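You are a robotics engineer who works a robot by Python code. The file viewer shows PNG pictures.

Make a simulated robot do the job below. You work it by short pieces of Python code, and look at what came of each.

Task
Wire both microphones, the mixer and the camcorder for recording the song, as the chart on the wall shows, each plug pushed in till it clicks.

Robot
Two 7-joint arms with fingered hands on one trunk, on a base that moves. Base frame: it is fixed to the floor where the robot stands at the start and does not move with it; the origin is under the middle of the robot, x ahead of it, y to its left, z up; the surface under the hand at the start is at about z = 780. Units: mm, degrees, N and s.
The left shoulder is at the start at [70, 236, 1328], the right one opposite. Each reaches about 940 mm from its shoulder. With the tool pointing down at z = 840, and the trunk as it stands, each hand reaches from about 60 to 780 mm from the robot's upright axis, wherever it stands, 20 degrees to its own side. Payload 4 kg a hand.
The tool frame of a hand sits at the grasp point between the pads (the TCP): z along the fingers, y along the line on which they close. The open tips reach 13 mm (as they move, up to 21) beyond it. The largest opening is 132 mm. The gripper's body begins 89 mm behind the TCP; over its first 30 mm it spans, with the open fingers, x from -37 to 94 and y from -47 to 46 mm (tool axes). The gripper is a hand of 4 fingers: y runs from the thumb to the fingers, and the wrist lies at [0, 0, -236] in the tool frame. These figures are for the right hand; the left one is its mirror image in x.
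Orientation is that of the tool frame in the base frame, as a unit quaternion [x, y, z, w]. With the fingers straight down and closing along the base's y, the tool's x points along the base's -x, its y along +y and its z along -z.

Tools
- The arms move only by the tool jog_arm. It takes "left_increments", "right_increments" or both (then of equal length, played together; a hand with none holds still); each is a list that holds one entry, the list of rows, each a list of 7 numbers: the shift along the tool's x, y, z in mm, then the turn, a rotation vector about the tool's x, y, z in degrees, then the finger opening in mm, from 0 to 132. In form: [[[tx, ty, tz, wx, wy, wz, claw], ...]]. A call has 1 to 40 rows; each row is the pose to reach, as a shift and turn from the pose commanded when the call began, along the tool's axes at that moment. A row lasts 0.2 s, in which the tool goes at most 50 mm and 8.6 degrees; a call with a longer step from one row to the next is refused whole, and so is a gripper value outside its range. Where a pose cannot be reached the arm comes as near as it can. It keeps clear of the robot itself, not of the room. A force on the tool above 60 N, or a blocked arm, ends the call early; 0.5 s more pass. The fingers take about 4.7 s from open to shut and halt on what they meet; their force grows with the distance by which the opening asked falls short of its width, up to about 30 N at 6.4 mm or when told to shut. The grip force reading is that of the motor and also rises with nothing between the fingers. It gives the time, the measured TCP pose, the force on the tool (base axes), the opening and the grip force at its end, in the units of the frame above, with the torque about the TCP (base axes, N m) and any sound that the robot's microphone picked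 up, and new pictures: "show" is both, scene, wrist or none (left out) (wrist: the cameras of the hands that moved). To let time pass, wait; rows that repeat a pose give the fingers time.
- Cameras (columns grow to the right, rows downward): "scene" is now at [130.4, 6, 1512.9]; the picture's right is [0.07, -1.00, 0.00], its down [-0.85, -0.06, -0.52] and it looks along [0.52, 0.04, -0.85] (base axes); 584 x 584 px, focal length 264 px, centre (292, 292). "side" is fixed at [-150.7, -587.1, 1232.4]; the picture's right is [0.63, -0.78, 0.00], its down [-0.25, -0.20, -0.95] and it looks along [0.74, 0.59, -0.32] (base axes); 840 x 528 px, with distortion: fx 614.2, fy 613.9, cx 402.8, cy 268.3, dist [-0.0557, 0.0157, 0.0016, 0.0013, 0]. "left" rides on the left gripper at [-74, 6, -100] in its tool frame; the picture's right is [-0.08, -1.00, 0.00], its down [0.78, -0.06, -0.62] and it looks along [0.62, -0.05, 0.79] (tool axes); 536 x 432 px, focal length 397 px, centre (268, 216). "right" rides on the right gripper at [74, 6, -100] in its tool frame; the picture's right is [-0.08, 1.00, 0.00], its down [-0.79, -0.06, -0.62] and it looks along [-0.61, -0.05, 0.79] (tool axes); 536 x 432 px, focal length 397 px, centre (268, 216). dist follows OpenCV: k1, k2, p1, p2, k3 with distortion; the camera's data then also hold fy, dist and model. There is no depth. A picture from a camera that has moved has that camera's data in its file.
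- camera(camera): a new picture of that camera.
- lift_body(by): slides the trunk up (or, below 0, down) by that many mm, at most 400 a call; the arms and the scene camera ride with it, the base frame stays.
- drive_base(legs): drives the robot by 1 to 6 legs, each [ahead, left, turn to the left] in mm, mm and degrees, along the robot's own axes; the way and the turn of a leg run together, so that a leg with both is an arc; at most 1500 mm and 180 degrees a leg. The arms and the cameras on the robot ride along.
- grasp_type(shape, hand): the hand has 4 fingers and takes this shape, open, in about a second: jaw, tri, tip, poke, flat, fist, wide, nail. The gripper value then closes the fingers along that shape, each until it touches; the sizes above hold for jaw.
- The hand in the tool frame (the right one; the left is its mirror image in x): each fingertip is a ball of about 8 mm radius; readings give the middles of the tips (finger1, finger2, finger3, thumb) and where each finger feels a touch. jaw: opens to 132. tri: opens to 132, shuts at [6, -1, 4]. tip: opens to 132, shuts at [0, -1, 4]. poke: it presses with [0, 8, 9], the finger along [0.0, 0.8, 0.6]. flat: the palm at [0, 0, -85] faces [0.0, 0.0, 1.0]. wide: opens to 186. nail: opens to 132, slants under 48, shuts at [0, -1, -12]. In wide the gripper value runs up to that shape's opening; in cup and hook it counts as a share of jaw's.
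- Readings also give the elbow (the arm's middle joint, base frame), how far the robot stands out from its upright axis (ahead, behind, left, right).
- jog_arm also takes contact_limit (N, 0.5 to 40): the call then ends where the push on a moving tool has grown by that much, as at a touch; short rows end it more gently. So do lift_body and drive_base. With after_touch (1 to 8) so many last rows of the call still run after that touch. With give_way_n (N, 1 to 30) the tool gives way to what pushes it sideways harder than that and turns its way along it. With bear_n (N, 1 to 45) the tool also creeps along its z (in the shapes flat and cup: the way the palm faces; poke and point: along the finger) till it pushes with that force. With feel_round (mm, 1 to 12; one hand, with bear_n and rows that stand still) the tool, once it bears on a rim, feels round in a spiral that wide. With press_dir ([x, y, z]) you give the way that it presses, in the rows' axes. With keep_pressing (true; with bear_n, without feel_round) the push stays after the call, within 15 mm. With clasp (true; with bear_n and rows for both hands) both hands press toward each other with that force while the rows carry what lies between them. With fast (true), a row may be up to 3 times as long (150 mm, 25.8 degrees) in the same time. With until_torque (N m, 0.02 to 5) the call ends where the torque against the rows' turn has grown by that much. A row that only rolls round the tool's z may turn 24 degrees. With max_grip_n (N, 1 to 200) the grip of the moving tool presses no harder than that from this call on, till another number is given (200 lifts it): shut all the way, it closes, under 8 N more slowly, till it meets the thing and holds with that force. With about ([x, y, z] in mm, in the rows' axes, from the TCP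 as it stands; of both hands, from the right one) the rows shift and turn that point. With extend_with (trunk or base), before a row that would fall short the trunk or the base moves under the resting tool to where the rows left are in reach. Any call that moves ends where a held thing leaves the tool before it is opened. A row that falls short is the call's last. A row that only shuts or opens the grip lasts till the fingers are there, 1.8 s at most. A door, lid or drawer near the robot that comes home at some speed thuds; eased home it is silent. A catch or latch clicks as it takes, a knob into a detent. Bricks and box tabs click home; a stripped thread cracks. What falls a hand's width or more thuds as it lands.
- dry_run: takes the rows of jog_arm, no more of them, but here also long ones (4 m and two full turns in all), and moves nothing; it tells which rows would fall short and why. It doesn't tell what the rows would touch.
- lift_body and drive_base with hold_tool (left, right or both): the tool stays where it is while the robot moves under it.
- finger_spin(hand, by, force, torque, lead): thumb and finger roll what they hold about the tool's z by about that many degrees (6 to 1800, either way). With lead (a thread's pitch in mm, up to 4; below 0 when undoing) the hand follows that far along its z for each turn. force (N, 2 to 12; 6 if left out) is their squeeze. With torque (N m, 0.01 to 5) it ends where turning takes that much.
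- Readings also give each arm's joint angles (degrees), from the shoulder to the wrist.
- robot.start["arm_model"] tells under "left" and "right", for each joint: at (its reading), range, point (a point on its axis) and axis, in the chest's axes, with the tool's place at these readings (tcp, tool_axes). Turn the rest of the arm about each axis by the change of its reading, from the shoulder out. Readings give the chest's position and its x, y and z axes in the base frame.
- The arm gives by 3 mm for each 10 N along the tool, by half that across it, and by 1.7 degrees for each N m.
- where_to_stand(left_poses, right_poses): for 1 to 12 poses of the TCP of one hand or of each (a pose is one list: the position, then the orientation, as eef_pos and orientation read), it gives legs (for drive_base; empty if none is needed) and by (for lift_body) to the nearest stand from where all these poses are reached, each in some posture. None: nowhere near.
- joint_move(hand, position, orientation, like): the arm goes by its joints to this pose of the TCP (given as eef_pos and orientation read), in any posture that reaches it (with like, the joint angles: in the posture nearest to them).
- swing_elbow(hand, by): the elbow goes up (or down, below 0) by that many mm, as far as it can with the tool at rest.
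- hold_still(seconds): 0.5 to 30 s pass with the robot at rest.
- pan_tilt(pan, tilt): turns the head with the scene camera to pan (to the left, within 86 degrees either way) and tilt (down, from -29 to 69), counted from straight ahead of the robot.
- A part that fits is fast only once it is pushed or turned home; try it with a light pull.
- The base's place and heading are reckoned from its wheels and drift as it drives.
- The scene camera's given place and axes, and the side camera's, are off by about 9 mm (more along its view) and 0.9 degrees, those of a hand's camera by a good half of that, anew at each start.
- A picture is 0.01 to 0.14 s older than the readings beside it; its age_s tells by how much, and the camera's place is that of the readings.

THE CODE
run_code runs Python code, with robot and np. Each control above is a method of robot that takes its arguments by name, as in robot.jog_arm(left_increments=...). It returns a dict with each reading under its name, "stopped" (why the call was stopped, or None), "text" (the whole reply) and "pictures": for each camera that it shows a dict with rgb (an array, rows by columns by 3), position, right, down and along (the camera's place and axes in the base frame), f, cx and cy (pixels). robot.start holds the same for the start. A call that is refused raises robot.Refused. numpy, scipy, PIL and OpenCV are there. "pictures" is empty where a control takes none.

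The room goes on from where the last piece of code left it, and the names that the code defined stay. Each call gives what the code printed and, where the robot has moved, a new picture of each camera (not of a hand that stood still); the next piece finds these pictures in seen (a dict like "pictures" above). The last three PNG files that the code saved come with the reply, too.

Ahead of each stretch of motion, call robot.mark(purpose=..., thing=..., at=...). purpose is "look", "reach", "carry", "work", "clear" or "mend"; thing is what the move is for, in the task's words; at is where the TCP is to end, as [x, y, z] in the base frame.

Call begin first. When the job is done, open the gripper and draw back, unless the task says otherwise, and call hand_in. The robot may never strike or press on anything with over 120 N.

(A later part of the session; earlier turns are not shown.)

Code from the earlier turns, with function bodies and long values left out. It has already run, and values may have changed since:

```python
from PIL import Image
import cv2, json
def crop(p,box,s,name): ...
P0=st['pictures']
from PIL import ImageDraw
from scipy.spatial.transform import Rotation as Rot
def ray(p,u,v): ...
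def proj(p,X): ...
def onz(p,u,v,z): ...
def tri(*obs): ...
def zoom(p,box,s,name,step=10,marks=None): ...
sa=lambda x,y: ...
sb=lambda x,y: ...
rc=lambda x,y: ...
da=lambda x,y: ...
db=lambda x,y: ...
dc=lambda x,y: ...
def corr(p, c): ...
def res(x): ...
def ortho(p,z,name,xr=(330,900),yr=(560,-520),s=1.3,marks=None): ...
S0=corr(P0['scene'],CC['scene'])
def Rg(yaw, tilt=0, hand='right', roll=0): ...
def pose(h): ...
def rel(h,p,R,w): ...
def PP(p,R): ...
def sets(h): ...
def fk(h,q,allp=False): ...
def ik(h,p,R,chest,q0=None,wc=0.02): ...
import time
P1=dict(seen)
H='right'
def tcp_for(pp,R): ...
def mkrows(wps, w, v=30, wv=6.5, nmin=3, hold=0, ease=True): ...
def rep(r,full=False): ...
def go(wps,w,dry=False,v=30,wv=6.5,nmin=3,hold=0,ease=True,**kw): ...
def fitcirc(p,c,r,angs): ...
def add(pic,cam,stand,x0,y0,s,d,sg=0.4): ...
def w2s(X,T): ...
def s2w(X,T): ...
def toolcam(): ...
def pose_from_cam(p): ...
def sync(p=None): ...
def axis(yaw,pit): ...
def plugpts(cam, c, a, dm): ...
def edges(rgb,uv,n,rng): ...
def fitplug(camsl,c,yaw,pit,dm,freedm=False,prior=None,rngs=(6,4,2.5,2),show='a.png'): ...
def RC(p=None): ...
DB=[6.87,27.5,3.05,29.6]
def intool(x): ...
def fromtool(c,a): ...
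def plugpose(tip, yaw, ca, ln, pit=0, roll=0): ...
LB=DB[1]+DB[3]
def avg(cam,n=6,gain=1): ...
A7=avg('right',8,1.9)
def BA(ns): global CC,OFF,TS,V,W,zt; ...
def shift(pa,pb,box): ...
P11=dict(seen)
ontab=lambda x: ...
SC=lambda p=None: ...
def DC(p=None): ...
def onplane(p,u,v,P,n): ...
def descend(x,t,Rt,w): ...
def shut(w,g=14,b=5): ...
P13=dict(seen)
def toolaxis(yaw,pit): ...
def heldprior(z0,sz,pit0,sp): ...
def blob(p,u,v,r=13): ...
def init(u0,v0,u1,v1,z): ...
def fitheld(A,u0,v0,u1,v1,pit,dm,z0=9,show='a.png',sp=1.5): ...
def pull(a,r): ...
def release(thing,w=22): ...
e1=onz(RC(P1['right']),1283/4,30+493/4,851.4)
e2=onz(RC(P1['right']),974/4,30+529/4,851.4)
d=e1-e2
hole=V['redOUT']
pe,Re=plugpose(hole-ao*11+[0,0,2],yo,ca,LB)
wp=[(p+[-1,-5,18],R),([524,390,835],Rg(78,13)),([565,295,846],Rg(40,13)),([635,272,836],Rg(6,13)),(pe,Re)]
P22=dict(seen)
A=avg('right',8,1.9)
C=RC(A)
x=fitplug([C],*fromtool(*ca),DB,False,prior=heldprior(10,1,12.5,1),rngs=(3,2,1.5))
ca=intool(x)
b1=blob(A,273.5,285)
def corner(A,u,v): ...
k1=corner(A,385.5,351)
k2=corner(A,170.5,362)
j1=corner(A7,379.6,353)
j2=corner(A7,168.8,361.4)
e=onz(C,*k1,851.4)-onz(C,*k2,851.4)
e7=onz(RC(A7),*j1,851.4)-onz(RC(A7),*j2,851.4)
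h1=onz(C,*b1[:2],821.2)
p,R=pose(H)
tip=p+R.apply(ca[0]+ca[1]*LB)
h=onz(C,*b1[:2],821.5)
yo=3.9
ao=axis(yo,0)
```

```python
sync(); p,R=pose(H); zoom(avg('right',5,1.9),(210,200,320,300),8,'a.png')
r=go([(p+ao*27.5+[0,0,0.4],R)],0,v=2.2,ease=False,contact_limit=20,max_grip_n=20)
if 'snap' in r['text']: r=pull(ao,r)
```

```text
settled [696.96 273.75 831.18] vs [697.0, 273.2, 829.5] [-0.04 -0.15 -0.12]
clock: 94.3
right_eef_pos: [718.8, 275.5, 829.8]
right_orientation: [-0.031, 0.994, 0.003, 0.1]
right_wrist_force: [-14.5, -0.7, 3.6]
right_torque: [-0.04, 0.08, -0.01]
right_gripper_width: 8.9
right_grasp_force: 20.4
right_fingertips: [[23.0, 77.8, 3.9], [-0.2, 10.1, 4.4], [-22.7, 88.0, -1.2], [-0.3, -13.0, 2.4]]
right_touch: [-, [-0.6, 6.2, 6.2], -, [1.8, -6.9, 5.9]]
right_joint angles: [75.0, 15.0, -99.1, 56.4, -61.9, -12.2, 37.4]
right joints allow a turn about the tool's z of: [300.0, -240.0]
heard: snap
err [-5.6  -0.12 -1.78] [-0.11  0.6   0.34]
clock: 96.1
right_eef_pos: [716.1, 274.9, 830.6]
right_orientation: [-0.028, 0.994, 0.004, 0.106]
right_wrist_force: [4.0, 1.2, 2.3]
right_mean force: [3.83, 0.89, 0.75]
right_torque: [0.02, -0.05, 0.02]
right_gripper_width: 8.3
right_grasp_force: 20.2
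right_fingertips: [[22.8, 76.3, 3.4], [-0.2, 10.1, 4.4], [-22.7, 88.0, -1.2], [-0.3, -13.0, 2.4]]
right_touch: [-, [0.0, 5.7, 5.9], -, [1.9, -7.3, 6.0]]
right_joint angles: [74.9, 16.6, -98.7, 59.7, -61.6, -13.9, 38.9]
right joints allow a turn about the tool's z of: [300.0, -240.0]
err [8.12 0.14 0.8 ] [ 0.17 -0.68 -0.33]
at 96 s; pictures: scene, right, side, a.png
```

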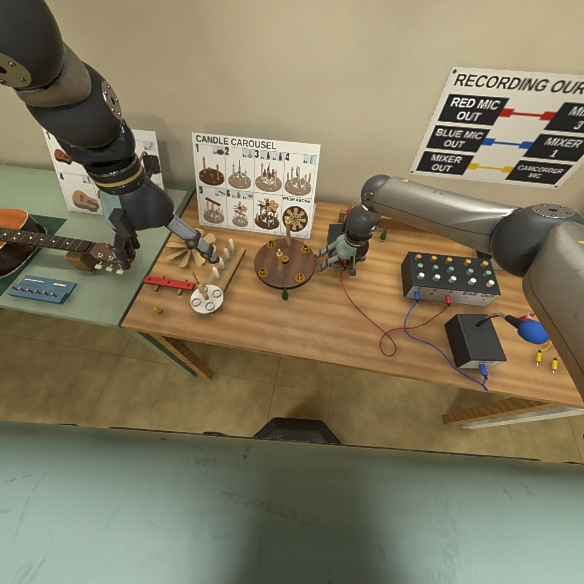

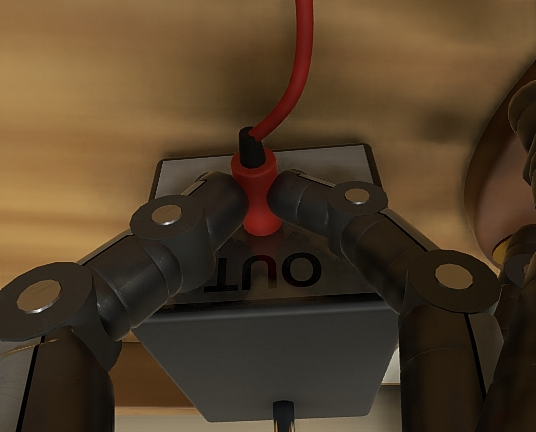

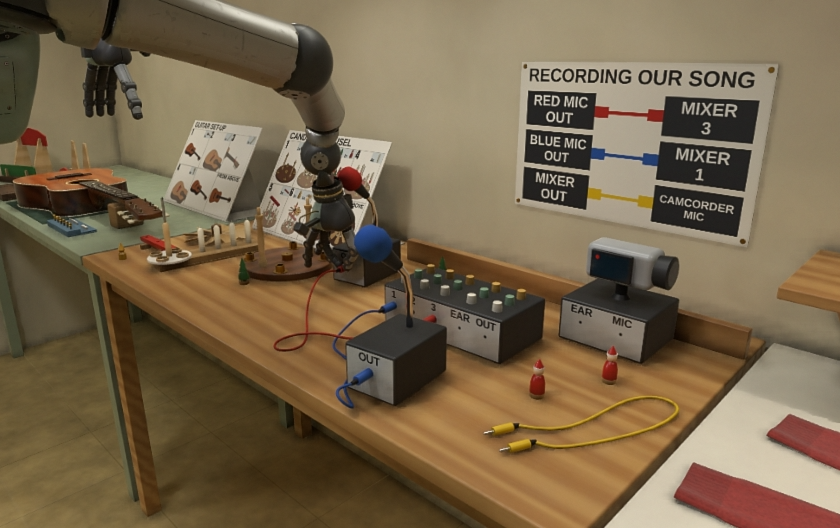

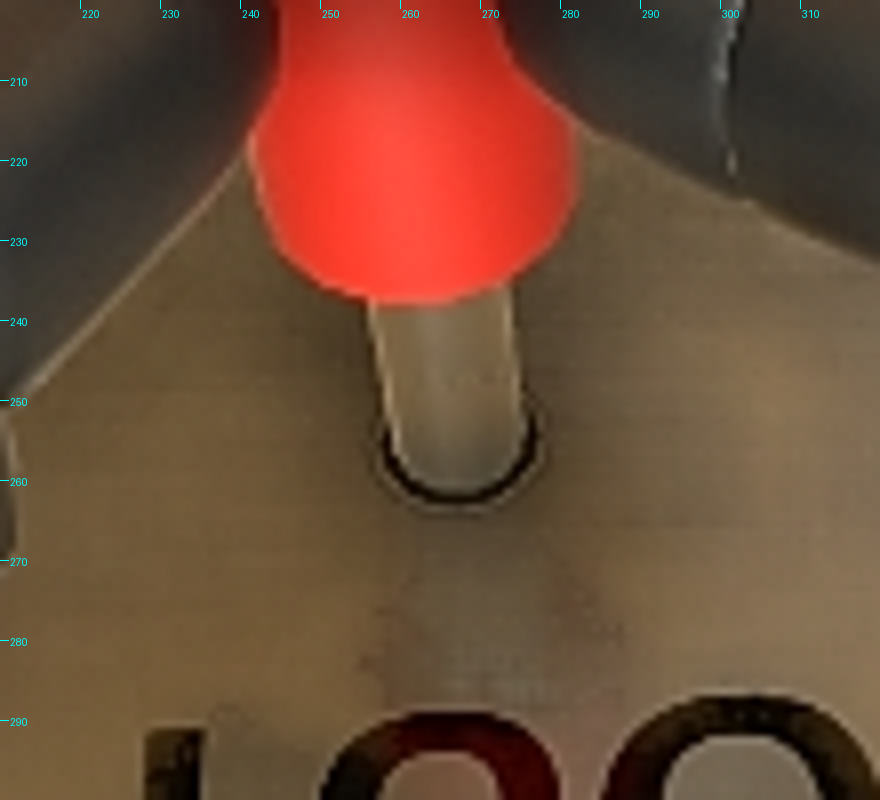

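```python
P23=dict(seen); sync()
from scipy.interpolate import splprep, splev
def o2w(pts):
    X=np.array([[900-v/1.3,560-u/1.3,784] for u,v in pts]); uv=proj(S0,X)
    return np.array([w2s(onz(SC(P0['scene']),u,v,783),TS[1]) for u,v in uv])
CY=o2w([(1090,553),(1120,541),(1150,515),(1170,475),(1181,425),(1190,380),(1205,345),(1230,320),(1255,313),(1280,325),(1290,355),(1280,395),(1260,440),(1230,490),(1195,540),(1165,570),(1135,579)])
CB=o2w([(441,421),(465,438),(500,446),(550,440),(600,431),(640,430),(668,445),(676,468),(662,492),(625,504),(570,507),(510,502),(470,492),(443,472)])
CR=o2w([(180,491),(200,517),(240,540),(300,548),(380,544),(450,536),(500,537),(538,555),(550,585),(535,613),(490,626),(430,626),(350,616),(270,601),(215,584),(188,565),(173,543)])
BOX=[((481.5,-66),3.1,(64,45)),((684,-42),-3.2,(62,125)),((815,-268),-5,(55,76)),((799,280),3.8,(64,45))]
def skew(v):
    M=np.zeros(v.shape[:-1]+(3,3)); M[...,0,1]=-v[...,2];M[...,0,2]=v[...,1];M[...,1,0]=v[...,2];M[...,1,2]=-v[...,0];M[...,2,0]=-v[...,1];M[...,2,1]=v[...,0]; return M
class Rod:
    # bodies: plug A, n cable links, plug B; local x runs from A's tip to B's tip; forces in units of cable weight per mm
    def __init__(s,C,ya,yb,Lg=60,tw=0.7,mu=0.5,keep=1.,mp=500,pl=40,ds=16):
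        tck,_=splprep(C[:,:2].T,s=4); P=np.array(splev(np.linspace(0,1,1000),tck)).T; a=np.r_[0,np.cumsum(np.linalg.norm(np.diff(P,axis=0),axis=1))]
        n=int(a[-1]/ds); t=np.linspace(0,a[-1],n+1); P=np.c_[np.interp(t,a,P[:,0]),np.interp(t,a,P[:,1])]; s.len=a[-1]
        d=np.diff(P,axis=0); yaw=np.r_[np.radians(ya+180),np.arctan2(d[:,1],d[:,0]),np.radians(yb)]
        s.l=np.r_[pl,np.linalg.norm(d,axis=1),pl]; s.R=Rot.from_euler('z',yaw[:,None]); s.p0=np.r_[P[0],787]+axis(ya,0)*pl
        rv=(s.R[:-1].inv()*s.R[1:]).as_rotvec(); rv[1:-1]*=keep; s.rest=Rot.from_rotvec(rv)
        s.K=np.tile([tw,1,1],(n+1,1))*Lg**3/s.l[1]; s.K[[0,-1]]*=4
        s.m=np.r_[mp*.55,mp*.45,np.full(n-1,s.l[1]),mp*.45,mp*.55]; s.z=np.r_[787,787,np.full(n-1,782.2),787,787]; s.mu=mu; s.N=s.m.copy(); s.fix={}; s.hist=[]
    def X(s,p0=None,R=None):
        R=s.R if R is None else R; p0=s.p0 if p0 is None else p0
        return p0+np.r_[np.zeros((1,3)),np.cumsum(R.as_matrix()[:,:,0]*s.l[:,None],0)]
    def end(s,e):
        X=s.X(); return (X[1],s.R[0]*Rot.from_euler('z',180,degrees=True)) if e==0 else (X[-2],s.R[-1])
    def step(s,it=7):
        X0=s.X(); nb=len(s.l); nd=3+3*nb; kc=60.
        tri_=np.tril(np.ones((nb+1,nb)),-1)
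        for k in range(it):
            X=s.X(); M=s.R.as_matrix(); S=-skew(M[:,:,0]*s.l[:,None])
            J=np.concatenate([np.tile(np.eye(3),(nb+1,1,1)),(tri_[:,:,None,None]*S[None]).transpose(0,2,1,3).reshape(nb+1,3,3*nb)],2)
            f=np.zeros((nb+1,3)); Hn=np.zeros((nb+1,3,3)); f[:,2]-=s.m
            kk=kc*s.m/16; pen=(s.z-X[:,2])/0.3; N=kk*0.3*np.logaddexp(0,pen); f[:,2]+=N; Hn[:,2,2]+=kk/(1+np.exp(-np.clip(pen+2,-30,30)))
            dX=X-X0; c=s.mu*s.N/np.sqrt((dX[:,:2]**2).sum(1)+0.02); f[:,:2]-=c[:,None]*dX[:,:2]; Hn[:,0,0]+=c; Hn[:,1,1]+=c
            f-=0.15*dX; Hn+=np.eye(3)*0.6
            for cen,yw_,hs in BOX:
                Q=np.array([axis(yw_,0),axis(yw_+90,0),[0,0,1]]); q=(X-[*cen,780])@Q.T; dd=np.abs(q)-[hs[0]+2,hs[1]+2,76]
                for i in np.where(dd.max(1)<0)[0]:
                    if 1<i<nb-1: j=dd[i].argmax(); nn=Q[j]*np.sign(q[i,j]); f[i]-=kc*dd[i,j]*nn; Hn[i]+=kc*np.outer(nn,nn)
            for e,(pt,Rt) in s.fix.items():
                i=1 if e==0 else -2; f[i]+=3e3*(pt-X[i]); Hn[i]+=3e3*np.eye(3)
            Jf=J.reshape(-1,nd); g=Jf.T@f.ravel(); Hh=Jf.T@(Hn@J).reshape(-1,nd)
            th=((s.R[:-1]*s.rest).inv()*s.R[1:]).as_rotvec(); Mm=(s.R[1:]*Rot.from_rotvec(-th/2)).as_matrix()
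            tau=np.einsum('nij,nj->ni',Mm,s.K*th); Kw=np.einsum('nij,nj,nkj->nik',Mm,s.K,Mm)
            g[6:]-=tau.ravel(); g[3:-3]+=tau.ravel()
            for i in range(nb-1):
                a=slice(3+3*i,6+3*i); b=slice(6+3*i,9+3*i); Hh[a,a]+=Kw[i];Hh[b,b]+=Kw[i];Hh[a,b]-=Kw[i];Hh[b,a]-=Kw[i]
            for e,(pt,Rt) in s.fix.items():
                a=slice(3,6) if e==0 else slice(nd-3,nd); er=(Rt*s.end(e)[1].inv()).as_rotvec(); g[a]+=3e6*er; Hh[a,a]+=3e6*np.eye(3)
            d=np.linalg.solve(Hh,g); d*=min(1,0.25/np.abs(d[3:]).max())
            s.p0=s.p0+d[:3]; s.R=Rot.from_rotvec(d[3:].reshape(-1,3))*s.R
            s.N=0.6*s.N+0.4*np.minimum(N,5*s.m)
        s.hist.append(s.X())
    def move(s,e,wps,st=5):
        # wps: (boot end position, yaw, roll)
        p,R=s.end(e)
        for w in wps:
            p1=np.array(w[0],float); R1=Rot.from_euler('z',w[1],degrees=True)*Rot.from_euler('x',-(w[2] if len(w)>2 else 0),degrees=True); rv=(R.inv()*R1).as_rotvec()
            n=int(max(np.linalg.norm(p1-p)/st,np.degrees(np.linalg.norm(rv))/3,2))
            for t in np.arange(1,n+1)/n: s.fix[e]=(p+(p1-p)*t,R*Rot.from_rotvec(rv*t)); s.step()
            p,R=p1,R1
        for i in range(5): s.step()
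def bw(tcp,yaw,back=20): return (np.array(tcp,float)-axis(yaw,0)*back-[0,0,9],yaw)
def overlay(cam,Xs,box,s,cols=None):
    im=Image.fromarray(cam['rgb']).crop(box); im=im.resize((int(im.width*s),int(im.height*s)),Image.BICUBIC); d=ImageDraw.Draw(im)
    for X,c in zip(Xs,cols or ['lime','cyan','white','magenta','black','yellow']): d.line([tuple(q) for q in (proj(cam,X)-box[:2])*s],fill=c,width=1)
    return im
def tile(ims,name,nc=2):
    w=max(i.width for i in ims);h=max(i.height for i in ims); o=Image.new('RGB',(w*nc,h*((len(ims)+nc-1)//nc)))
    for k,i in enumerate(ims): o.paste(i,((k%nc)*w,(k//nc)*h))
    o.save(name)
def trial(**k):
    r=Rod(CR,82,82,**k); [r.step() for i in range(4)]
    r.move(1,[bw([488,443,824],84,16),bw([490,370,897],69,16),bw([510,150,912],22,16),bw([546,37,869],-4,16),bw([558,3,833],-4,16)]); a=r.X()
    r.move(1,[bw([566,-26,830],-3,16),bw([602,-28,830],-3,16)])
    r.move(0,[bw([529,439,812],85),bw([524,390,833],79),bw([565,295,844],41),bw([635,272,834],7),bw([675,272,830],3)]); b=r.X()
    q=Rod(CB,92,91,**k); [q.step() for i in range(4)]
    q.move(1,[bw([540,243,814],90),bw([490,205,842],69),bw([385,90,842],24),bw([352,0,836],5),bw([353,-74,830],3)]); c=q.X(); q.move(1,[bw([400,-70,831],3)])
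    return a,b,c,q.X()
t0=time.time()
T_=[trial(Lg=Lg) for Lg in(35,55,80)]; print(time.time()-t0,Rod(CY,150,149).len,Rod(CB,92,91).len)
def showT(T_):
    tile([overlay(SC(P13['scene']),[t[0] for t in T_],(260,250,510,410),2.8),overlay(DC(P13['side']),[t[0] for t in T_],(190,260,440,420),2.8),
      overlay(SC(P22['scene']),[t[1] for t in T_],(260,250,510,410),2.8),overlay(DC(P22['side']),[t[1] for t in T_],(190,260,440,420),2.8),
      overlay(SC(P11['scene']),[t[3] for t in T_],(260,250,510,410),2.8),overlay(DC(P11['side']),[t[3] for t in T_],(190,260,440,420),2.8)],'a.png')
showT(T_)
```

```text
settled [716.57 274.16 831.44] vs [716.1, 274.9, 830.6] [-0.1  -0.21 -0.02]
5.810082912445068 505.3760093967401 400.6840313338527
at 96 s; pictures: a.png
```

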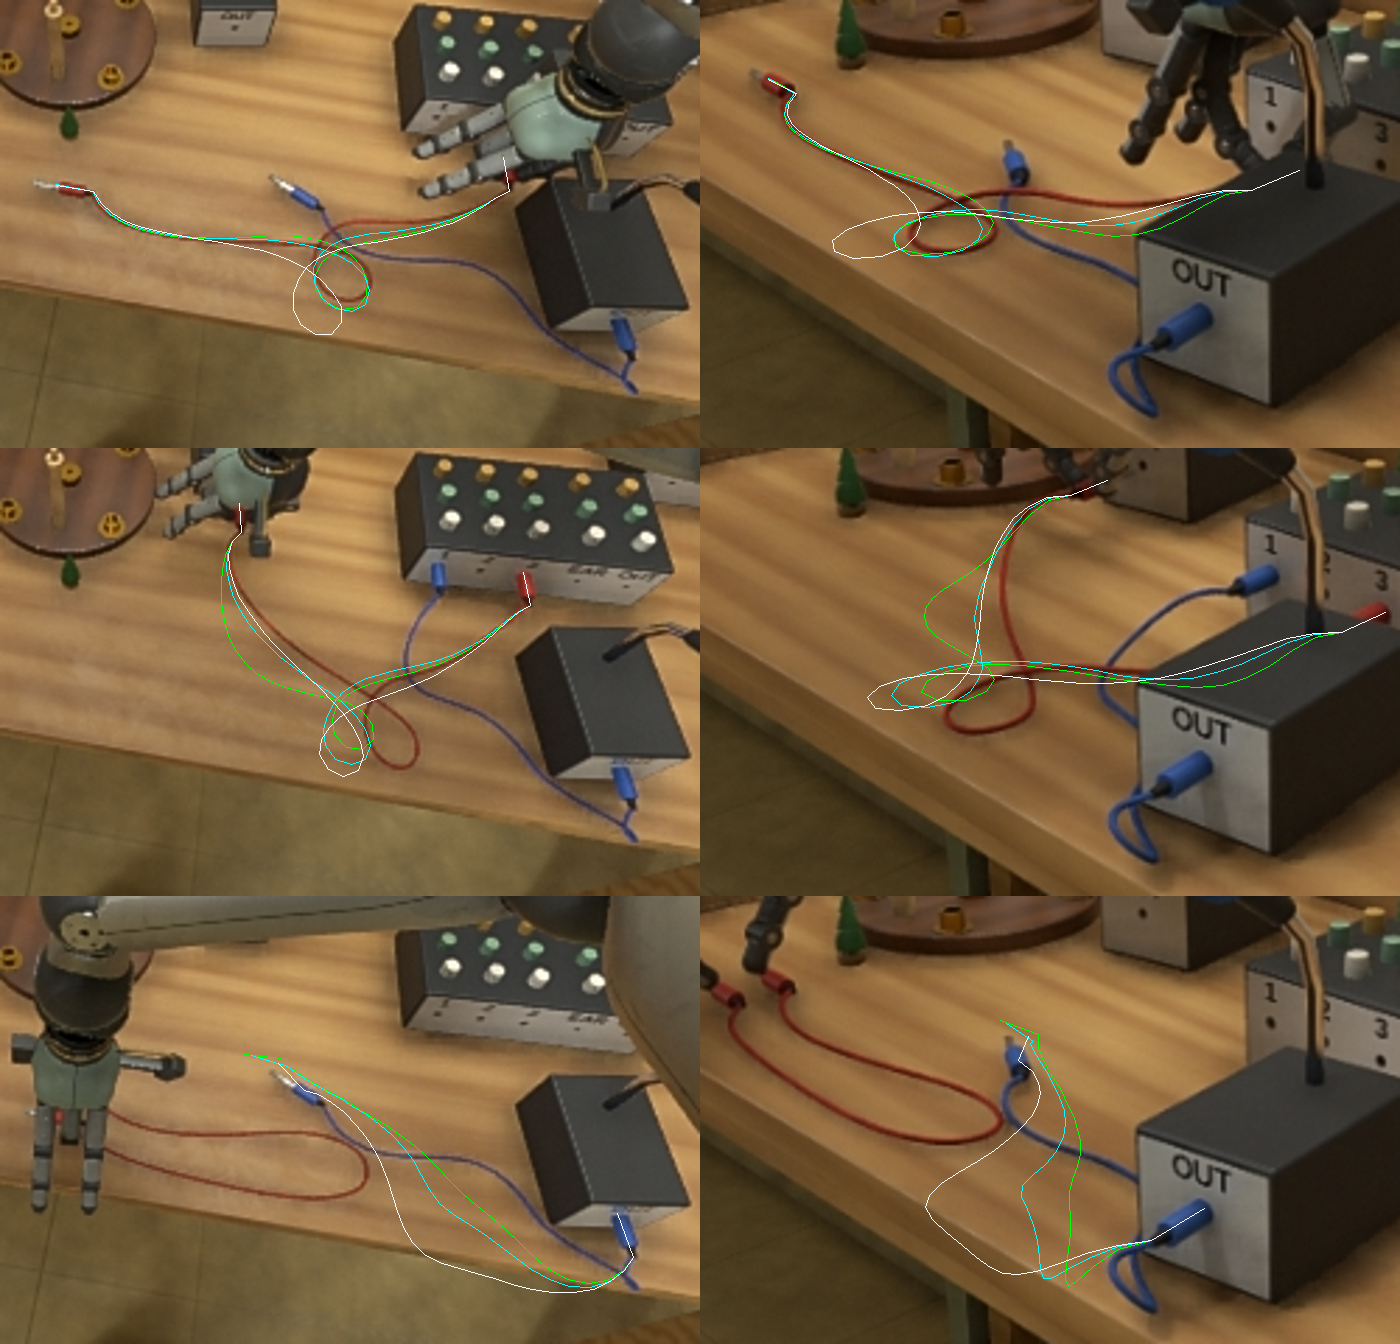

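```python
import os; print(os.cpu_count(),len(os.sched_getaffinity(0)))
def tp(pts,o,b): return (np.array(pts,float)-o)/2.8+b
OB=[(0,SC(P13['scene']),tp([(95,195),(140,230),(220,238),(300,240),(350,256),(368,283),(348,300),(320,280),(320,245),(350,222),(420,217),(470,205)],(0,0),(260,250))),
(0,DC(P13['side']),tp([(790,110),(840,155),(920,180),(985,210),(995,235),(950,250),(912,235),(950,205),(1020,190),(1120,200),(1220,190)],(700,0),(190,260))),
(1,SC(P22['scene']),tp([(232,560),(270,620),(340,670),(400,715),(417,750),(398,767),(368,740),(378,700),(430,665),(490,630)],(0,448),(260,250))),
(1,DC(P22['side']),tp([(1020,520),(1002,580),(1020,640),(1035,690),(1010,725),(965,732),(945,715),(990,685),(1070,672),(1150,673)],(700,448),(190,260))),
(3,SC(P11['scene']),tp([(325,1115),(360,1152),(430,1157),(490,1172),(540,1215),(590,1255),(635,1285)],(0,896),(260,250))),
(3,DC(P11['side']),tp([(1003,1110),(1040,1150),(1130,1185),(1130,1255),(1155,1308),(1112,1280)],(700,896),(190,260)))]
def dense(X,k=5):
    t=np.linspace(0,len(X)-1,(len(X)-1)*k+1); return np.stack([np.interp(t,np.arange(len(X)),X[:,i]) for i in range(3)],1)
def score(T): return np.array([np.linalg.norm(proj(c,dense(T[i]))[None]-P[:,None],axis=2).min(1).mean() for i,c,P in OB])
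rng=np.random.default_rng(0); RES=[]; t0=time.time()
while time.time()-t0<55:
    k=dict(Lg=rng.uniform(45,110),tw=rng.choice([0.3,0.7,1.0,1.5]),mu=rng.uniform(0.25,1.0),keep=rng.choice([1,1,1,0.6,0.0]),mp=rng.choice([300,600,1200]))
    T=trial(**k); RES.append((score(T),k,T))
for s,k,T in sorted(RES,key=lambda r:r[0].sum()): print(s,{a:round(float(b),2) for a,b in k.items()})
showT([r[2] for r in sorted(RES,key=lambda r:r[0].sum())[:3]])
```

```text
2 2
[5.46 4.96 6.52 7.73 4.11 6.46] {'Lg': 107.92, 'tw': 1.5, 'mu': 0.9, 'keep': 1.0, 'mp': 300.0}
[ 2.32  2.67  3.75  4.03 10.77 12.37] {'Lg': 69.94, 'tw': 1.0, 'mu': 1.0, 'keep': 0.0, 'mp': 1200.0}
[ 2.56  2.39  6.31  6.92  9.35 11.37] {'Lg': 89.56, 'tw': 1.5, 'mu': 0.77, 'keep': 0.6, 'mp': 1200.0}
[ 1.53  2.33  5.3   4.98 11.78 12.99] {'Lg': 71.95, 'tw': 0.7, 'mu': 0.78, 'keep': 0.6, 'mp': 1200.0}
[ 3.68  3.97  6.82  7.37  7.18 10.1 ] {'Lg': 92.43, 'tw': 1.5, 'mu': 0.9, 'keep': 1.0, 'mp': 300.0}
[8.18 6.29 7.45 8.35 3.71 5.16] {'Lg': 107.22, 'tw': 1.5, 'mu': 0.36, 'keep': 1.0, 'mp': 1200.0}
[ 2.57  3.01  6.67  6.73  8.85 12.29] {'Lg': 68.26, 'tw': 1.5, 'mu': 0.68, 'keep': 1.0, 'mp': 300.0}
[ 1.75  2.78  6.9   6.55  9.51 12.91] {'Lg': 59.77, 'tw': 1.5, 'mu': 0.72, 'keep': 1.0, 'mp': 300.0}
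[ 2.49  3.43  5.92  6.05 10.1  12.81] {'Lg': 53.78, 'tw': 0.7, 'mu': 0.79, 'keep': 0.0, 'mp': 600.0}
[ 3.62  4.02  3.53  4.18 12.86 12.81] {'Lg': 77.49, 'tw': 1.5, 'mu': 0.57, 'keep': 0.0, 'mp': 600.0}
[ 2.45  3.34  6.07  6.09 10.07 13.58] {'Lg': 52.47, 'tw': 1.5, 'mu': 0.8, 'keep': 0.0, 'mp': 1200.0}
[ 1.89  3.14  6.72  6.15 10.01 13.7 ] {'Lg': 53.08, 'tw': 0.3, 'mu': 0.74, 'keep': 0.6, 'mp': 300.0}
[ 1.8   3.17  6.85  6.18 12.51 12.9 ] {'Lg': 48.81, 'tw': 1.5, 'mu': 0.5, 'keep': 1.0, 'mp': 300.0}
[ 2.15  2.78  6.9   7.18 11.06 13.43] {'Lg': 80.03, 'tw': 1.0, 'mu': 0.95, 'keep': 1.0, 'mp': 1200.0}
[ 3.39  3.29  6.18  6.25 11.96 12.96] {'Lg': 74.27, 'tw': 1.5, 'mu': 0.42, 'keep': 0.6, 'mp': 1200.0}
[7.5  6.56 7.38 7.6  7.17 8.73] {'Lg': 86.4, 'tw': 1.0, 'mu': 0.28, 'keep': 1.0, 'mp': 300.0}
[ 2.02  3.13  7.65  6.57  9.43 16.26] {'Lg': 45.18, 'tw': 1.5, 'mu': 0.89, 'keep': 1.0, 'mp': 300.0}
[ 3.55  3.77  6.82  7.23 10.78 13.22] {'Lg': 82.72, 'tw': 1.5, 'mu': 0.75, 'keep': 1.0, 'mp': 1200.0}
[ 6.27  4.29  6.47  6.34 10.72 11.54] {'Lg': 97.86, 'tw': 0.3, 'mu': 0.93, 'keep': 1.0, 'mp': 600.0}
[ 3.57  3.87  6.75  7.15 11.13 13.16] {'Lg': 77.33, 'tw': 1.5, 'mu': 0.65, 'keep': 1.0, 'mp': 1200.0}
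[ 1.48  2.56  7.32  7.19 12.2  14.98] {'Lg': 65.17, 'tw': 0.7, 'mu': 0.92, 'keep': 1.0, 'mp': 300.0}
[ 2.75  3.01  5.88  6.25 14.75 13.22] {'Lg': 99.12, 'tw': 0.7, 'mu': 0.43, 'keep': 0.6, 'mp': 1200.0}
[ 2.67  3.18  6.71  6.85 14.21 13.17] {'Lg': 64.48, 'tw': 1.0, 'mu': 0.57, 'keep': 1.0, 'mp': 300.0}
[ 3.36  3.52  6.79  7.36 15.21 13.24] {'Lg': 92.42, 'tw': 1.0, 'mu': 0.95, 'keep': 1.0, 'mp': 300.0}
[ 4.61  4.58  6.58  7.21 15.44 13.23] {'Lg': 83.63, 'tw': 1.0, 'mu': 0.54, 'keep': 1.0, 'mp': 300.0}
[ 6.97  3.18 13.12 11.68 15.5  13.34] {'Lg': 106.24, 'tw': 0.3, 'mu': 0.52, 'keep': 0.6, 'mp': 300.0}
[ 9.62  7.43 13.52  8.89 14.23 13.27] {'Lg': 109.68, 'tw': 1.0, 'mu': 0.6, 'keep': 0.0, 'mp': 1200.0}
[ 8.84  9.22 15.24 21.07 13.6  12.83] {'Lg': 97.12, 'tw': 0.3, 'mu': 0.94, 'keep': 0.0, 'mp': 300.0}
[ 8.06  9.48 17.02 20.57 13.26 12.62] {'Lg': 71.3, 'tw': 0.3, 'mu': 0.4, 'keep': 0.0, 'mp': 300.0}
[ 9.02  7.96 17.14 20.58 13.71 13.08] {'Lg': 85.89, 'tw': 1.5, 'mu': 0.58, 'keep': 0.0, 'mp': 600.0}
[14.31 14.71 16.66 14.42 15.24 13.28] {'Lg': 102.85, 'tw': 0.7, 'mu': 0.61, 'keep': 0.0, 'mp': 300.0}
at 96 s; pictures: a.png
```

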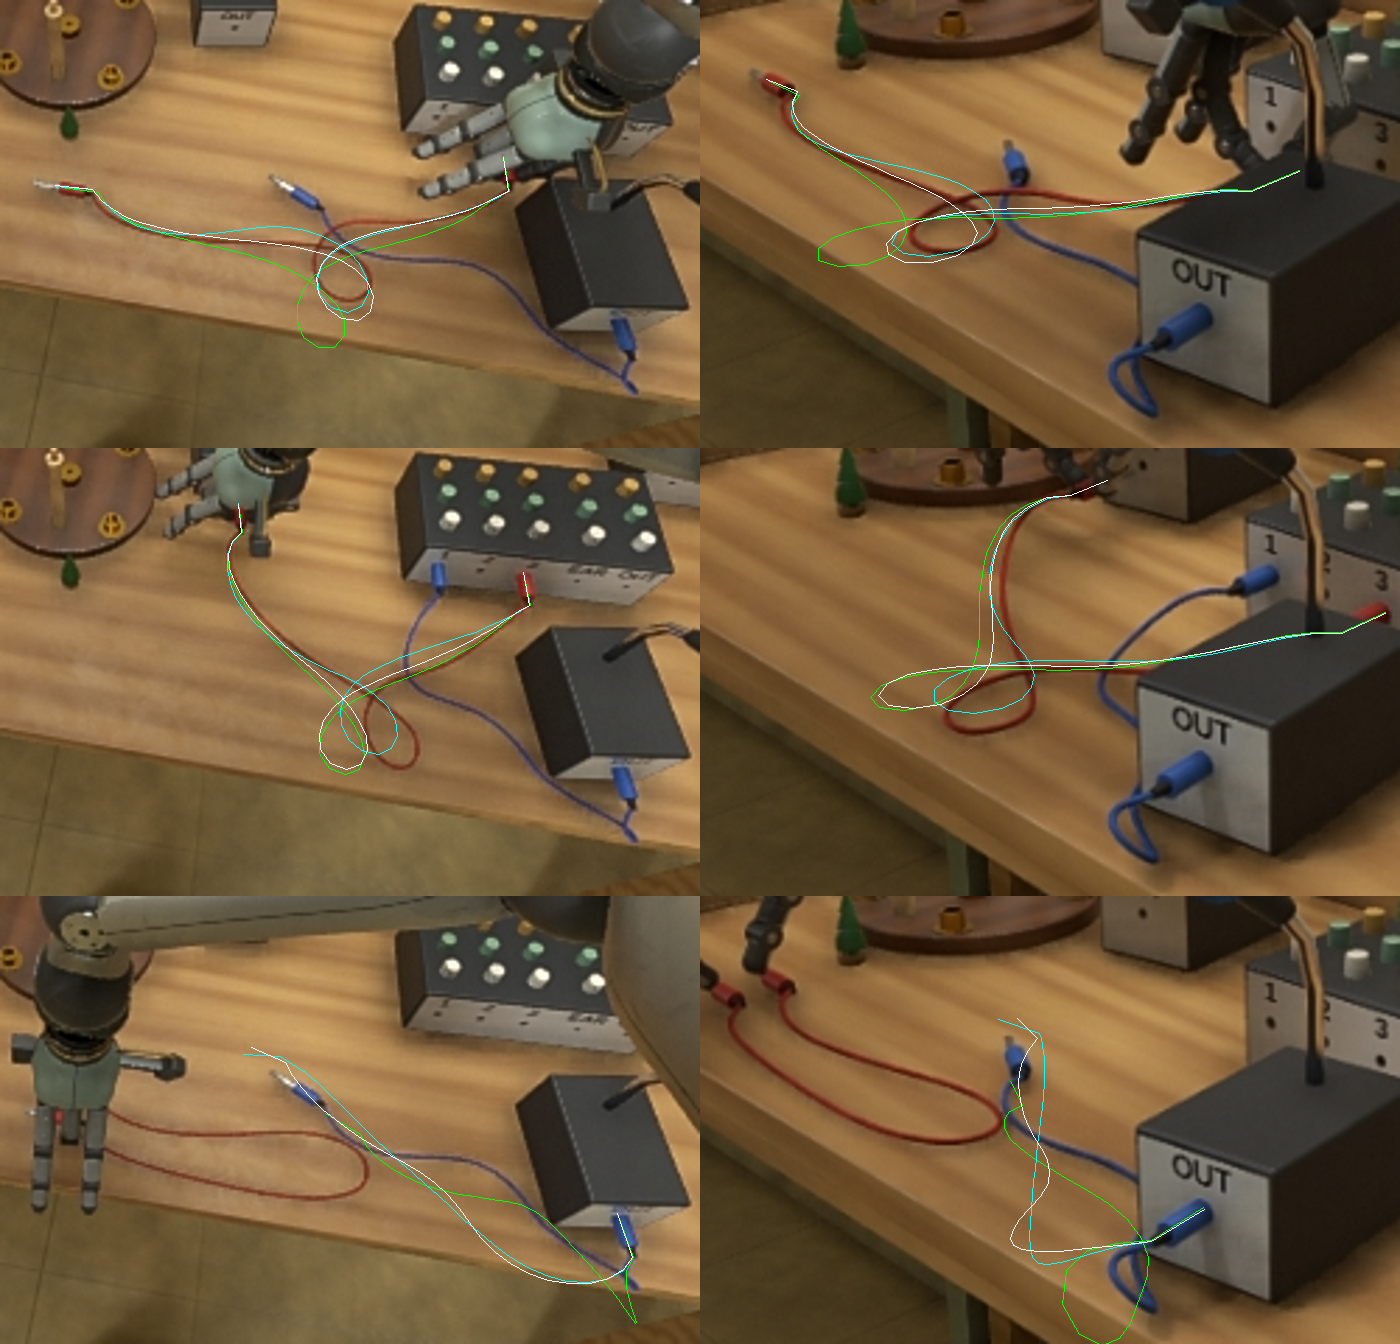

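```python
t0=time.time()
while time.time()-t0<100:
    k=dict(Lg=rng.uniform(45,110),tw=rng.choice([3,8,25]),mu=rng.uniform(0.3,1.2),keep=rng.choice([1,1,0.5,0.0]),mp=rng.choice([200,500,1200]))
    T=trial(**k); RES.append((score(T),k,T))
for s,k,T in sorted(RES,key=lambda r:r[0].sum())[:20]: print(s,{a:round(float(b),2) for a,b in k.items()})
showT([r[2] for r in sorted(RES,key=lambda r:r[0].sum())[:3]])
```

```text
[3.64 3.27 6.23 7.62 7.17 5.71] {'Lg': 98.48, 'tw': 25.0, 'mu': 1.05, 'keep': 1.0, 'mp': 200.0}
[4.14 4.28 6.82 7.4  4.79 7.64] {'Lg': 91.75, 'tw': 3.0, 'mu': 0.98, 'keep': 1.0, 'mp': 200.0}
[4.12 4.06 6.82 7.44 3.95 8.74] {'Lg': 93.38, 'tw': 3.0, 'mu': 1.07, 'keep': 1.0, 'mp': 200.0}
[5.46 4.96 6.52 7.73 4.11 6.46] {'Lg': 107.92, 'tw': 1.5, 'mu': 0.9, 'keep': 1.0, 'mp': 300.0}
[ 2.83  3.66  2.56  2.88 10.37 13.17] {'Lg': 50.7, 'tw': 25.0, 'mu': 0.66, 'keep': 0.0, 'mp': 1200.0}
[ 2.24  3.35  3.52  3.56 10.17 12.8 ] {'Lg': 62.8, 'tw': 25.0, 'mu': 1.15, 'keep': 0.5, 'mp': 1200.0}
[ 2.32  2.67  3.75  4.03 10.77 12.37] {'Lg': 69.94, 'tw': 1.0, 'mu': 1.0, 'keep': 0.0, 'mp': 1200.0}
[ 2.11  2.36  4.48  4.52  9.77 12.77] {'Lg': 80.92, 'tw': 3.0, 'mu': 1.06, 'keep': 0.5, 'mp': 1200.0}
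[ 2.82  3.03  3.07  3.13 12.32 12.86] {'Lg': 71.42, 'tw': 3.0, 'mu': 1.12, 'keep': 0.0, 'mp': 200.0}
[5.52 5.44 6.74 7.32 4.57 7.68] {'Lg': 80.19, 'tw': 8.0, 'mu': 0.67, 'keep': 1.0, 'mp': 200.0}
[ 1.82  2.47  4.66  4.66 10.27 14.06] {'Lg': 70.71, 'tw': 3.0, 'mu': 1.12, 'keep': 0.5, 'mp': 500.0}
[ 2.1   3.29  4.81  4.71  9.77 13.8 ] {'Lg': 57.68, 'tw': 8.0, 'mu': 0.84, 'keep': 0.5, 'mp': 1200.0}
[ 2.99  3.4   4.3   3.82 10.47 13.53] {'Lg': 59.65, 'tw': 25.0, 'mu': 0.63, 'keep': 0.5, 'mp': 500.0}
[ 3.38  3.05  4.53  4.19  8.16 15.41] {'Lg': 72.57, 'tw': 25.0, 'mu': 1.18, 'keep': 0.5, 'mp': 1200.0}
[ 1.85  2.62  6.42  6.15  8.33 13.52] {'Lg': 72.94, 'tw': 3.0, 'mu': 1.18, 'keep': 1.0, 'mp': 1200.0}
[ 2.56  2.39  6.31  6.92  9.35 11.37] {'Lg': 89.56, 'tw': 1.5, 'mu': 0.77, 'keep': 0.6, 'mp': 1200.0}
[ 1.53  2.33  5.3   4.98 11.78 12.99] {'Lg': 71.95, 'tw': 0.7, 'mu': 0.78, 'keep': 0.6, 'mp': 1200.0}
[ 3.68  3.97  6.82  7.37  7.18 10.1 ] {'Lg': 92.43, 'tw': 1.5, 'mu': 0.9, 'keep': 1.0, 'mp': 300.0}
[8.18 6.29 7.45 8.35 3.71 5.16] {'Lg': 107.22, 'tw': 1.5, 'mu': 0.36, 'keep': 1.0, 'mp': 1200.0}
[ 3.89  4.12  6.54  7.03  6.74 11.3 ] {'Lg': 56.52, 'tw': 25.0, 'mu': 0.36, 'keep': 1.0, 'mp': 1200.0}
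at 96 s; pictures: a.png
```

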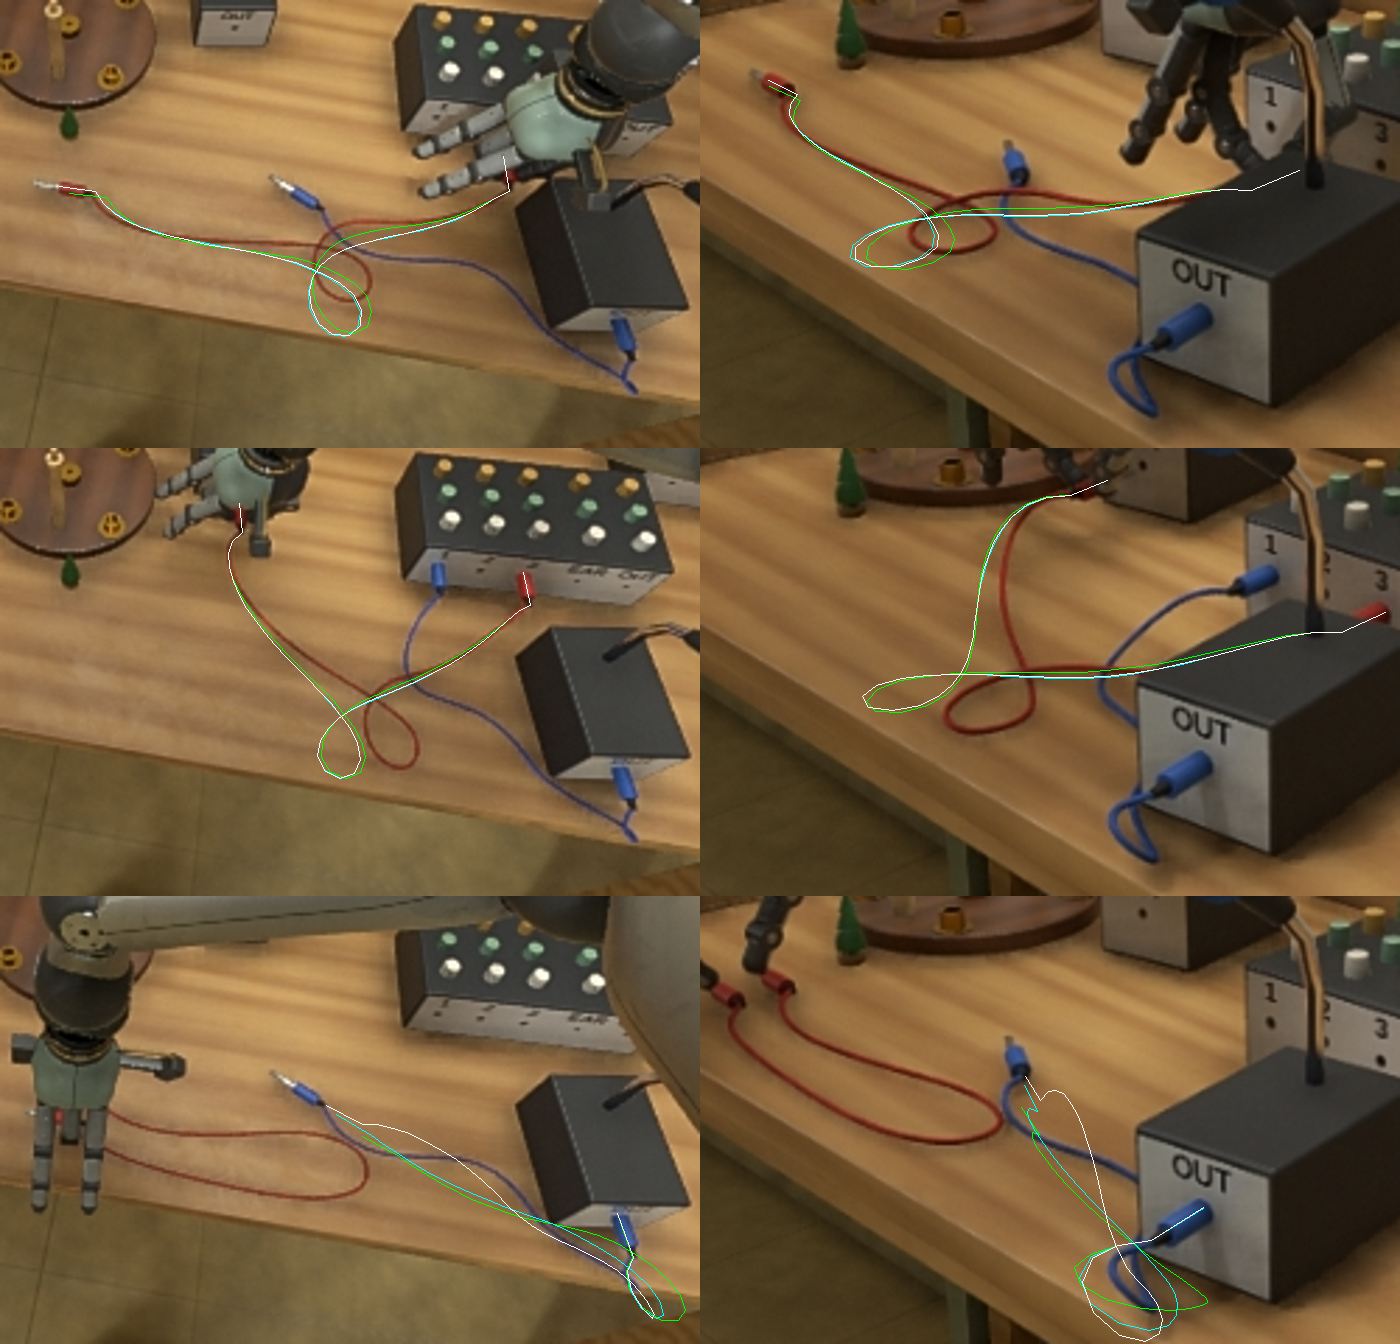

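```python
ENS=[dict(Lg=55,tw=10,mu=0.7,keep=0,mp=700),dict(Lg=70,tw=1.5,mu=1.0,keep=0,mp=500),dict(Lg=72,tw=3,mu=1.05,keep=.5,mp=800),dict(Lg=92,tw=3,mu=1.0,keep=1,mp=300),dict(Lg=50,tw=3,mu=0.8,keep=1,mp=600)]
SAN=[V['S1'],V['S2']]; print(SAN,V['yAb'],V['yBb'])
def sclear(X):
    X=dense(X,3); o=[]
    for S_ in SAN:
        z=np.clip(X[:,2],780,828); o.append((np.sqrt(((X[:,:2]-S_[:2])**2).sum(1)+(X[:,2]-z)**2)-11).min())
    return np.array(o)
MO=[((548,-138,828),-3,-35),((557,-130,821),-3,-35),((579,-131,821),-3,-35)]
CM=[((692,-286,860),-5,-35),((697,-291,821),-5,-35),((719,-293,821),-5,-35)]
def runplan(plan,k,st_=7):
    r=Rod(CY,150,149,pl=36,**k); [r.step() for i in range(3)]; marks=[]
    for e,w in plan:
        p,R=r.end(e); y0=np.degrees(np.arctan2(*R.apply([1,0,0])[1::-1]))
        r.move(e,[(p+[0,0,25],y0)]+w,st_); marks.append(len(r.hist))
    c=np.array([sclear(X) for X in r.hist])
    return r,marks,[c[a:b].min(0) for a,b in zip([0]+marks,marks)]+[c[-1]]
def plot(runs,title):
    im=Image.new('RGB',(450,470),'white'); d=ImageDraw.Draw(im); f=lambda X:[(-30-q[1],800-q[0]) for q in X]
    for cen,yw_,hs in BOX: d.polygon(f([np.r_[cen,0]+axis(yw_,0)*hs[0]*a+axis(yw_+90,0)*hs[1]*b for a,b in((1,1),(1,-1),(-1,-1),(-1,1))]),outline='black')
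    d.line(f([(375,0),(335,-420)]),fill='brown')
    for S_ in SAN: u,v=f([S_])[0]; d.ellipse((u-10,v-10,u+10,v+10),fill='red')
    for (r,m,c),col in zip(runs,['green','blue','orange','magenta','black']):
        d.line(f(r.hist[m[0]-1]),fill=col,width=1); d.line(f(r.hist[-1]),fill=col,width=2)
    d.text((5,455),title,fill='black'); return im
toM=[((465,-240,860),90),((490,-185,860),20,-20)]+MO
toC=[((470,-260,930),80),((530,-200,900),0,-15),((620,-225,870),-25,-30)]+CM
toCr=[((500,-350,860),70),((600,-340,875),15,-15)]+CM
PL={'A-M,B-C left':[(0,toM),(1,toC)],'B-M,A-C left':[(1,toM),(0,toC)],'A-C,B-M left':[(0,toC),(1,toM)],'B-C,A-M left':[(1,toC),(0,toM)],'A-M,B-C right':[(0,toM),(1,toCr)],'B-M,A-C right':[(1,toM),(0,toCr)]}
def tryplans(PL):
    ims=[]
    for nm,pl in PL.items():
        runs=[runplan(pl,k) for k in ENS]; print(nm); [print('   ',*[c.round(0) for c in r[2]]) for r in runs]; ims.append(plot(runs,nm))
    tile(ims,'a.png',3)
t0=time.time(); tryplans(PL); print(time.time()-t0)
```

```text
[array([ 571.59, -248.75,  837.15]), array([ 675.19, -312.61,  836.72])] [ 482.94 -269.28  785.74] [ 463.82 -303.62  785.88]
A-M,B-C left
    [21. 41.] [-11.  20.] [-8. 31.]
    [18. 40.] [ 3. 20.] [22. 24.]
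    [ 4. 42.] [-10.  20.] [-8. 32.]
    [-9. 43.] [-10.  20.] [-7. 32.]
    [ 3. 43.] [-10.  20.] [-8. 32.]
B-M,A-C left
    [39. 41.] [-9. 20.] [37. 34.]
    [34. 41.] [-10.  20.] [44. 31.]
    [36. 42.] [-9. 20.] [23. 34.]
    [23. 43.] [-8. 20.] [29. 30.]
    [14. 43.] [-9. 20.] [16. 34.]
A-C,B-M left
    [-11.  20.] [-4. 33.] [ 4. 34.]
    [-10.  20.] [-2. 33.] [ 7. 34.]
    [-10.  20.] [14. 34.] [32. 34.]
    [-4. 11.] [41. 23.] [41. 30.]
    [-9. 20.] [11. 34.] [29. 35.]
B-C,A-M left
    [-9. 20.] [-10.  29.] [-7. 30.]
    [-10.  20.] [17. 31.] [35. 34.]
    [-9. 20.] [-8. 24.] [-8. 32.]
    [ 1. 19.] [-10.  18.] [-7. 32.]
    [-10.  20.] [ 4. 25.] [ 4. 28.]
A-M,B-C right
    [21. 41.] [-10.  20.] [-2. 28.]
    [18. 40.] [13. 20.] [14. 25.]
    [ 4. 42.] [-9. 20.] [ 4. 32.]
    [-9. 43.] [-10.  20.] [-7. 34.]
    [ 3. 43.] [-9. 20.] [-8. 30.]
B-M,A-C right
    [39. 41.] [37. 18.] [43. 18.]
    [34. 41.] [33. 20.] [63. 22.]
    [36. 42.] [26. 20.] [51. 27.]
    [23. 43.] [11. 20.] [24. 30.]
    [14. 43.] [12. 20.] [14. 34.]
31.35196805000305
at 96 s; pictures: a.png
```

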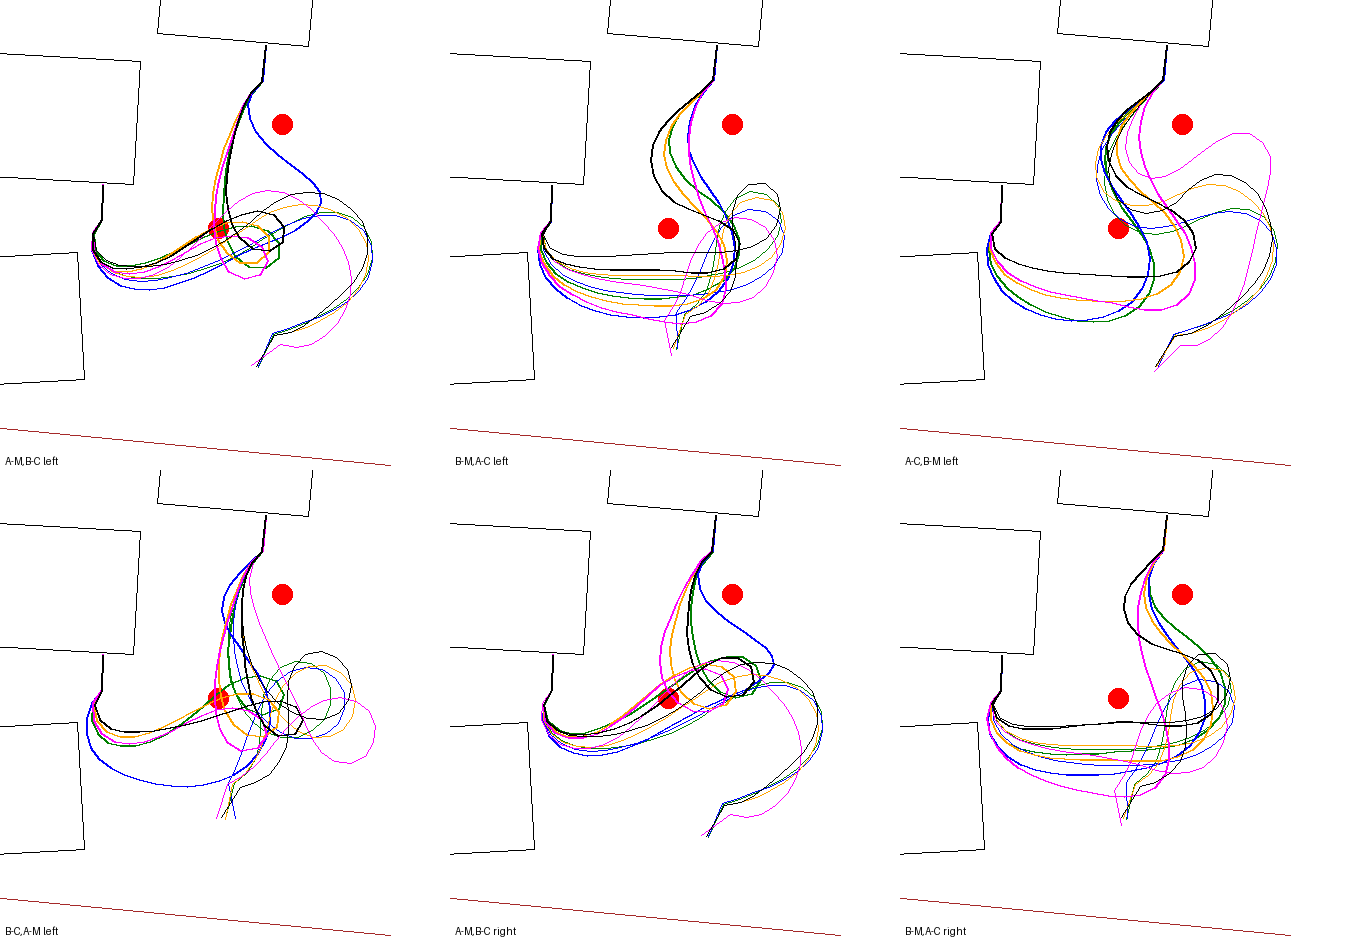

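```python
toM2=[((430,-290,830),100),((440,-215,840),35,-15),((500,-170,840),5,-30)]+MO
toM3=[((460,-300,850),70),((490,-220,860),5,-25)]+MO
C1=[((500,-310,870),100),((590,-320,885),30,-15)]+CM
C2=[((490,-290,880),40),((590,-310,885),0,-20)]+CM
C3=[((520,-340,920),110),((620,-340,920),40,-15)]+CM
C4=[((500,-340,950),60),((600,-330,920),15,-15)]+CM
tryplans({'C1,M2':[(0,C1),(1,toM2)],'C2,M2':[(0,C2),(1,toM2)],'C3,M2':[(0,C3),(1,toM2)],'C4,M2':[(0,C4),(1,toM2)],'Cr,M3':[(0,toCr),(1,toM3)],'C1,M3':[(0,C1),(1,toM3)]})
```

```text
C1,M2
    [23. 20.] [50. 26.] [66. 26.]
    [23. 20.] [50. 26.] [64. 26.]
    [37. 20.] [57. 25.] [60. 26.]
    [51. 20.] [41. 23.] [41. 30.]
    [36. 20.] [34. 32.] [34. 33.]
C2,M2
    [ 2. 20.] [26. 33.] [35. 33.]
    [-1. 20.] [26. 33.] [41. 33.]
    [18. 20.] [43. 27.] [58. 27.]
    [44. 20.] [41. 23.] [41. 30.]
    [22. 20.] [36. 32.] [36. 34.]
C3,M2
    [53.  3.] [60.  8.] [60. 17.]
    [37. 20.] [54. 25.] [65. 25.]
    [49. 20.] [60. 23.] [60. 26.]
    [55. 20.] [41. 23.] [41. 30.]
    [45. 20.] [33. 32.] [33. 33.]
C4,M2
    [37. 17.] [55. 23.] [66. 25.]
    [ 3. 20.] [27. 33.] [36. 33.]
    [41. 20.] [56. 25.] [60. 26.]
    [64. 18.] [41. 18.] [41. 30.]
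    [30. 20.] [36. 32.] [36. 34.]
Cr,M3
    [26. 20.] [47. 28.] [64. 28.]
    [23. 20.] [46. 30.] [62. 30.]
    [38. 20.] [52. 25.] [56. 26.]
    [55. 20.] [41. 22.] [41. 30.]
    [39. 20.] [28. 32.] [28. 33.]
C1,M3
    [23. 20.] [50. 27.] [66. 27.]
    [23. 20.] [50. 29.] [63. 29.]
    [37. 20.] [52. 25.] [56. 26.]
    [51. 20.] [41. 22.] [41. 30.]
    [36. 20.] [28. 32.] [28. 34.]
at 96 s; pictures: a.png
```

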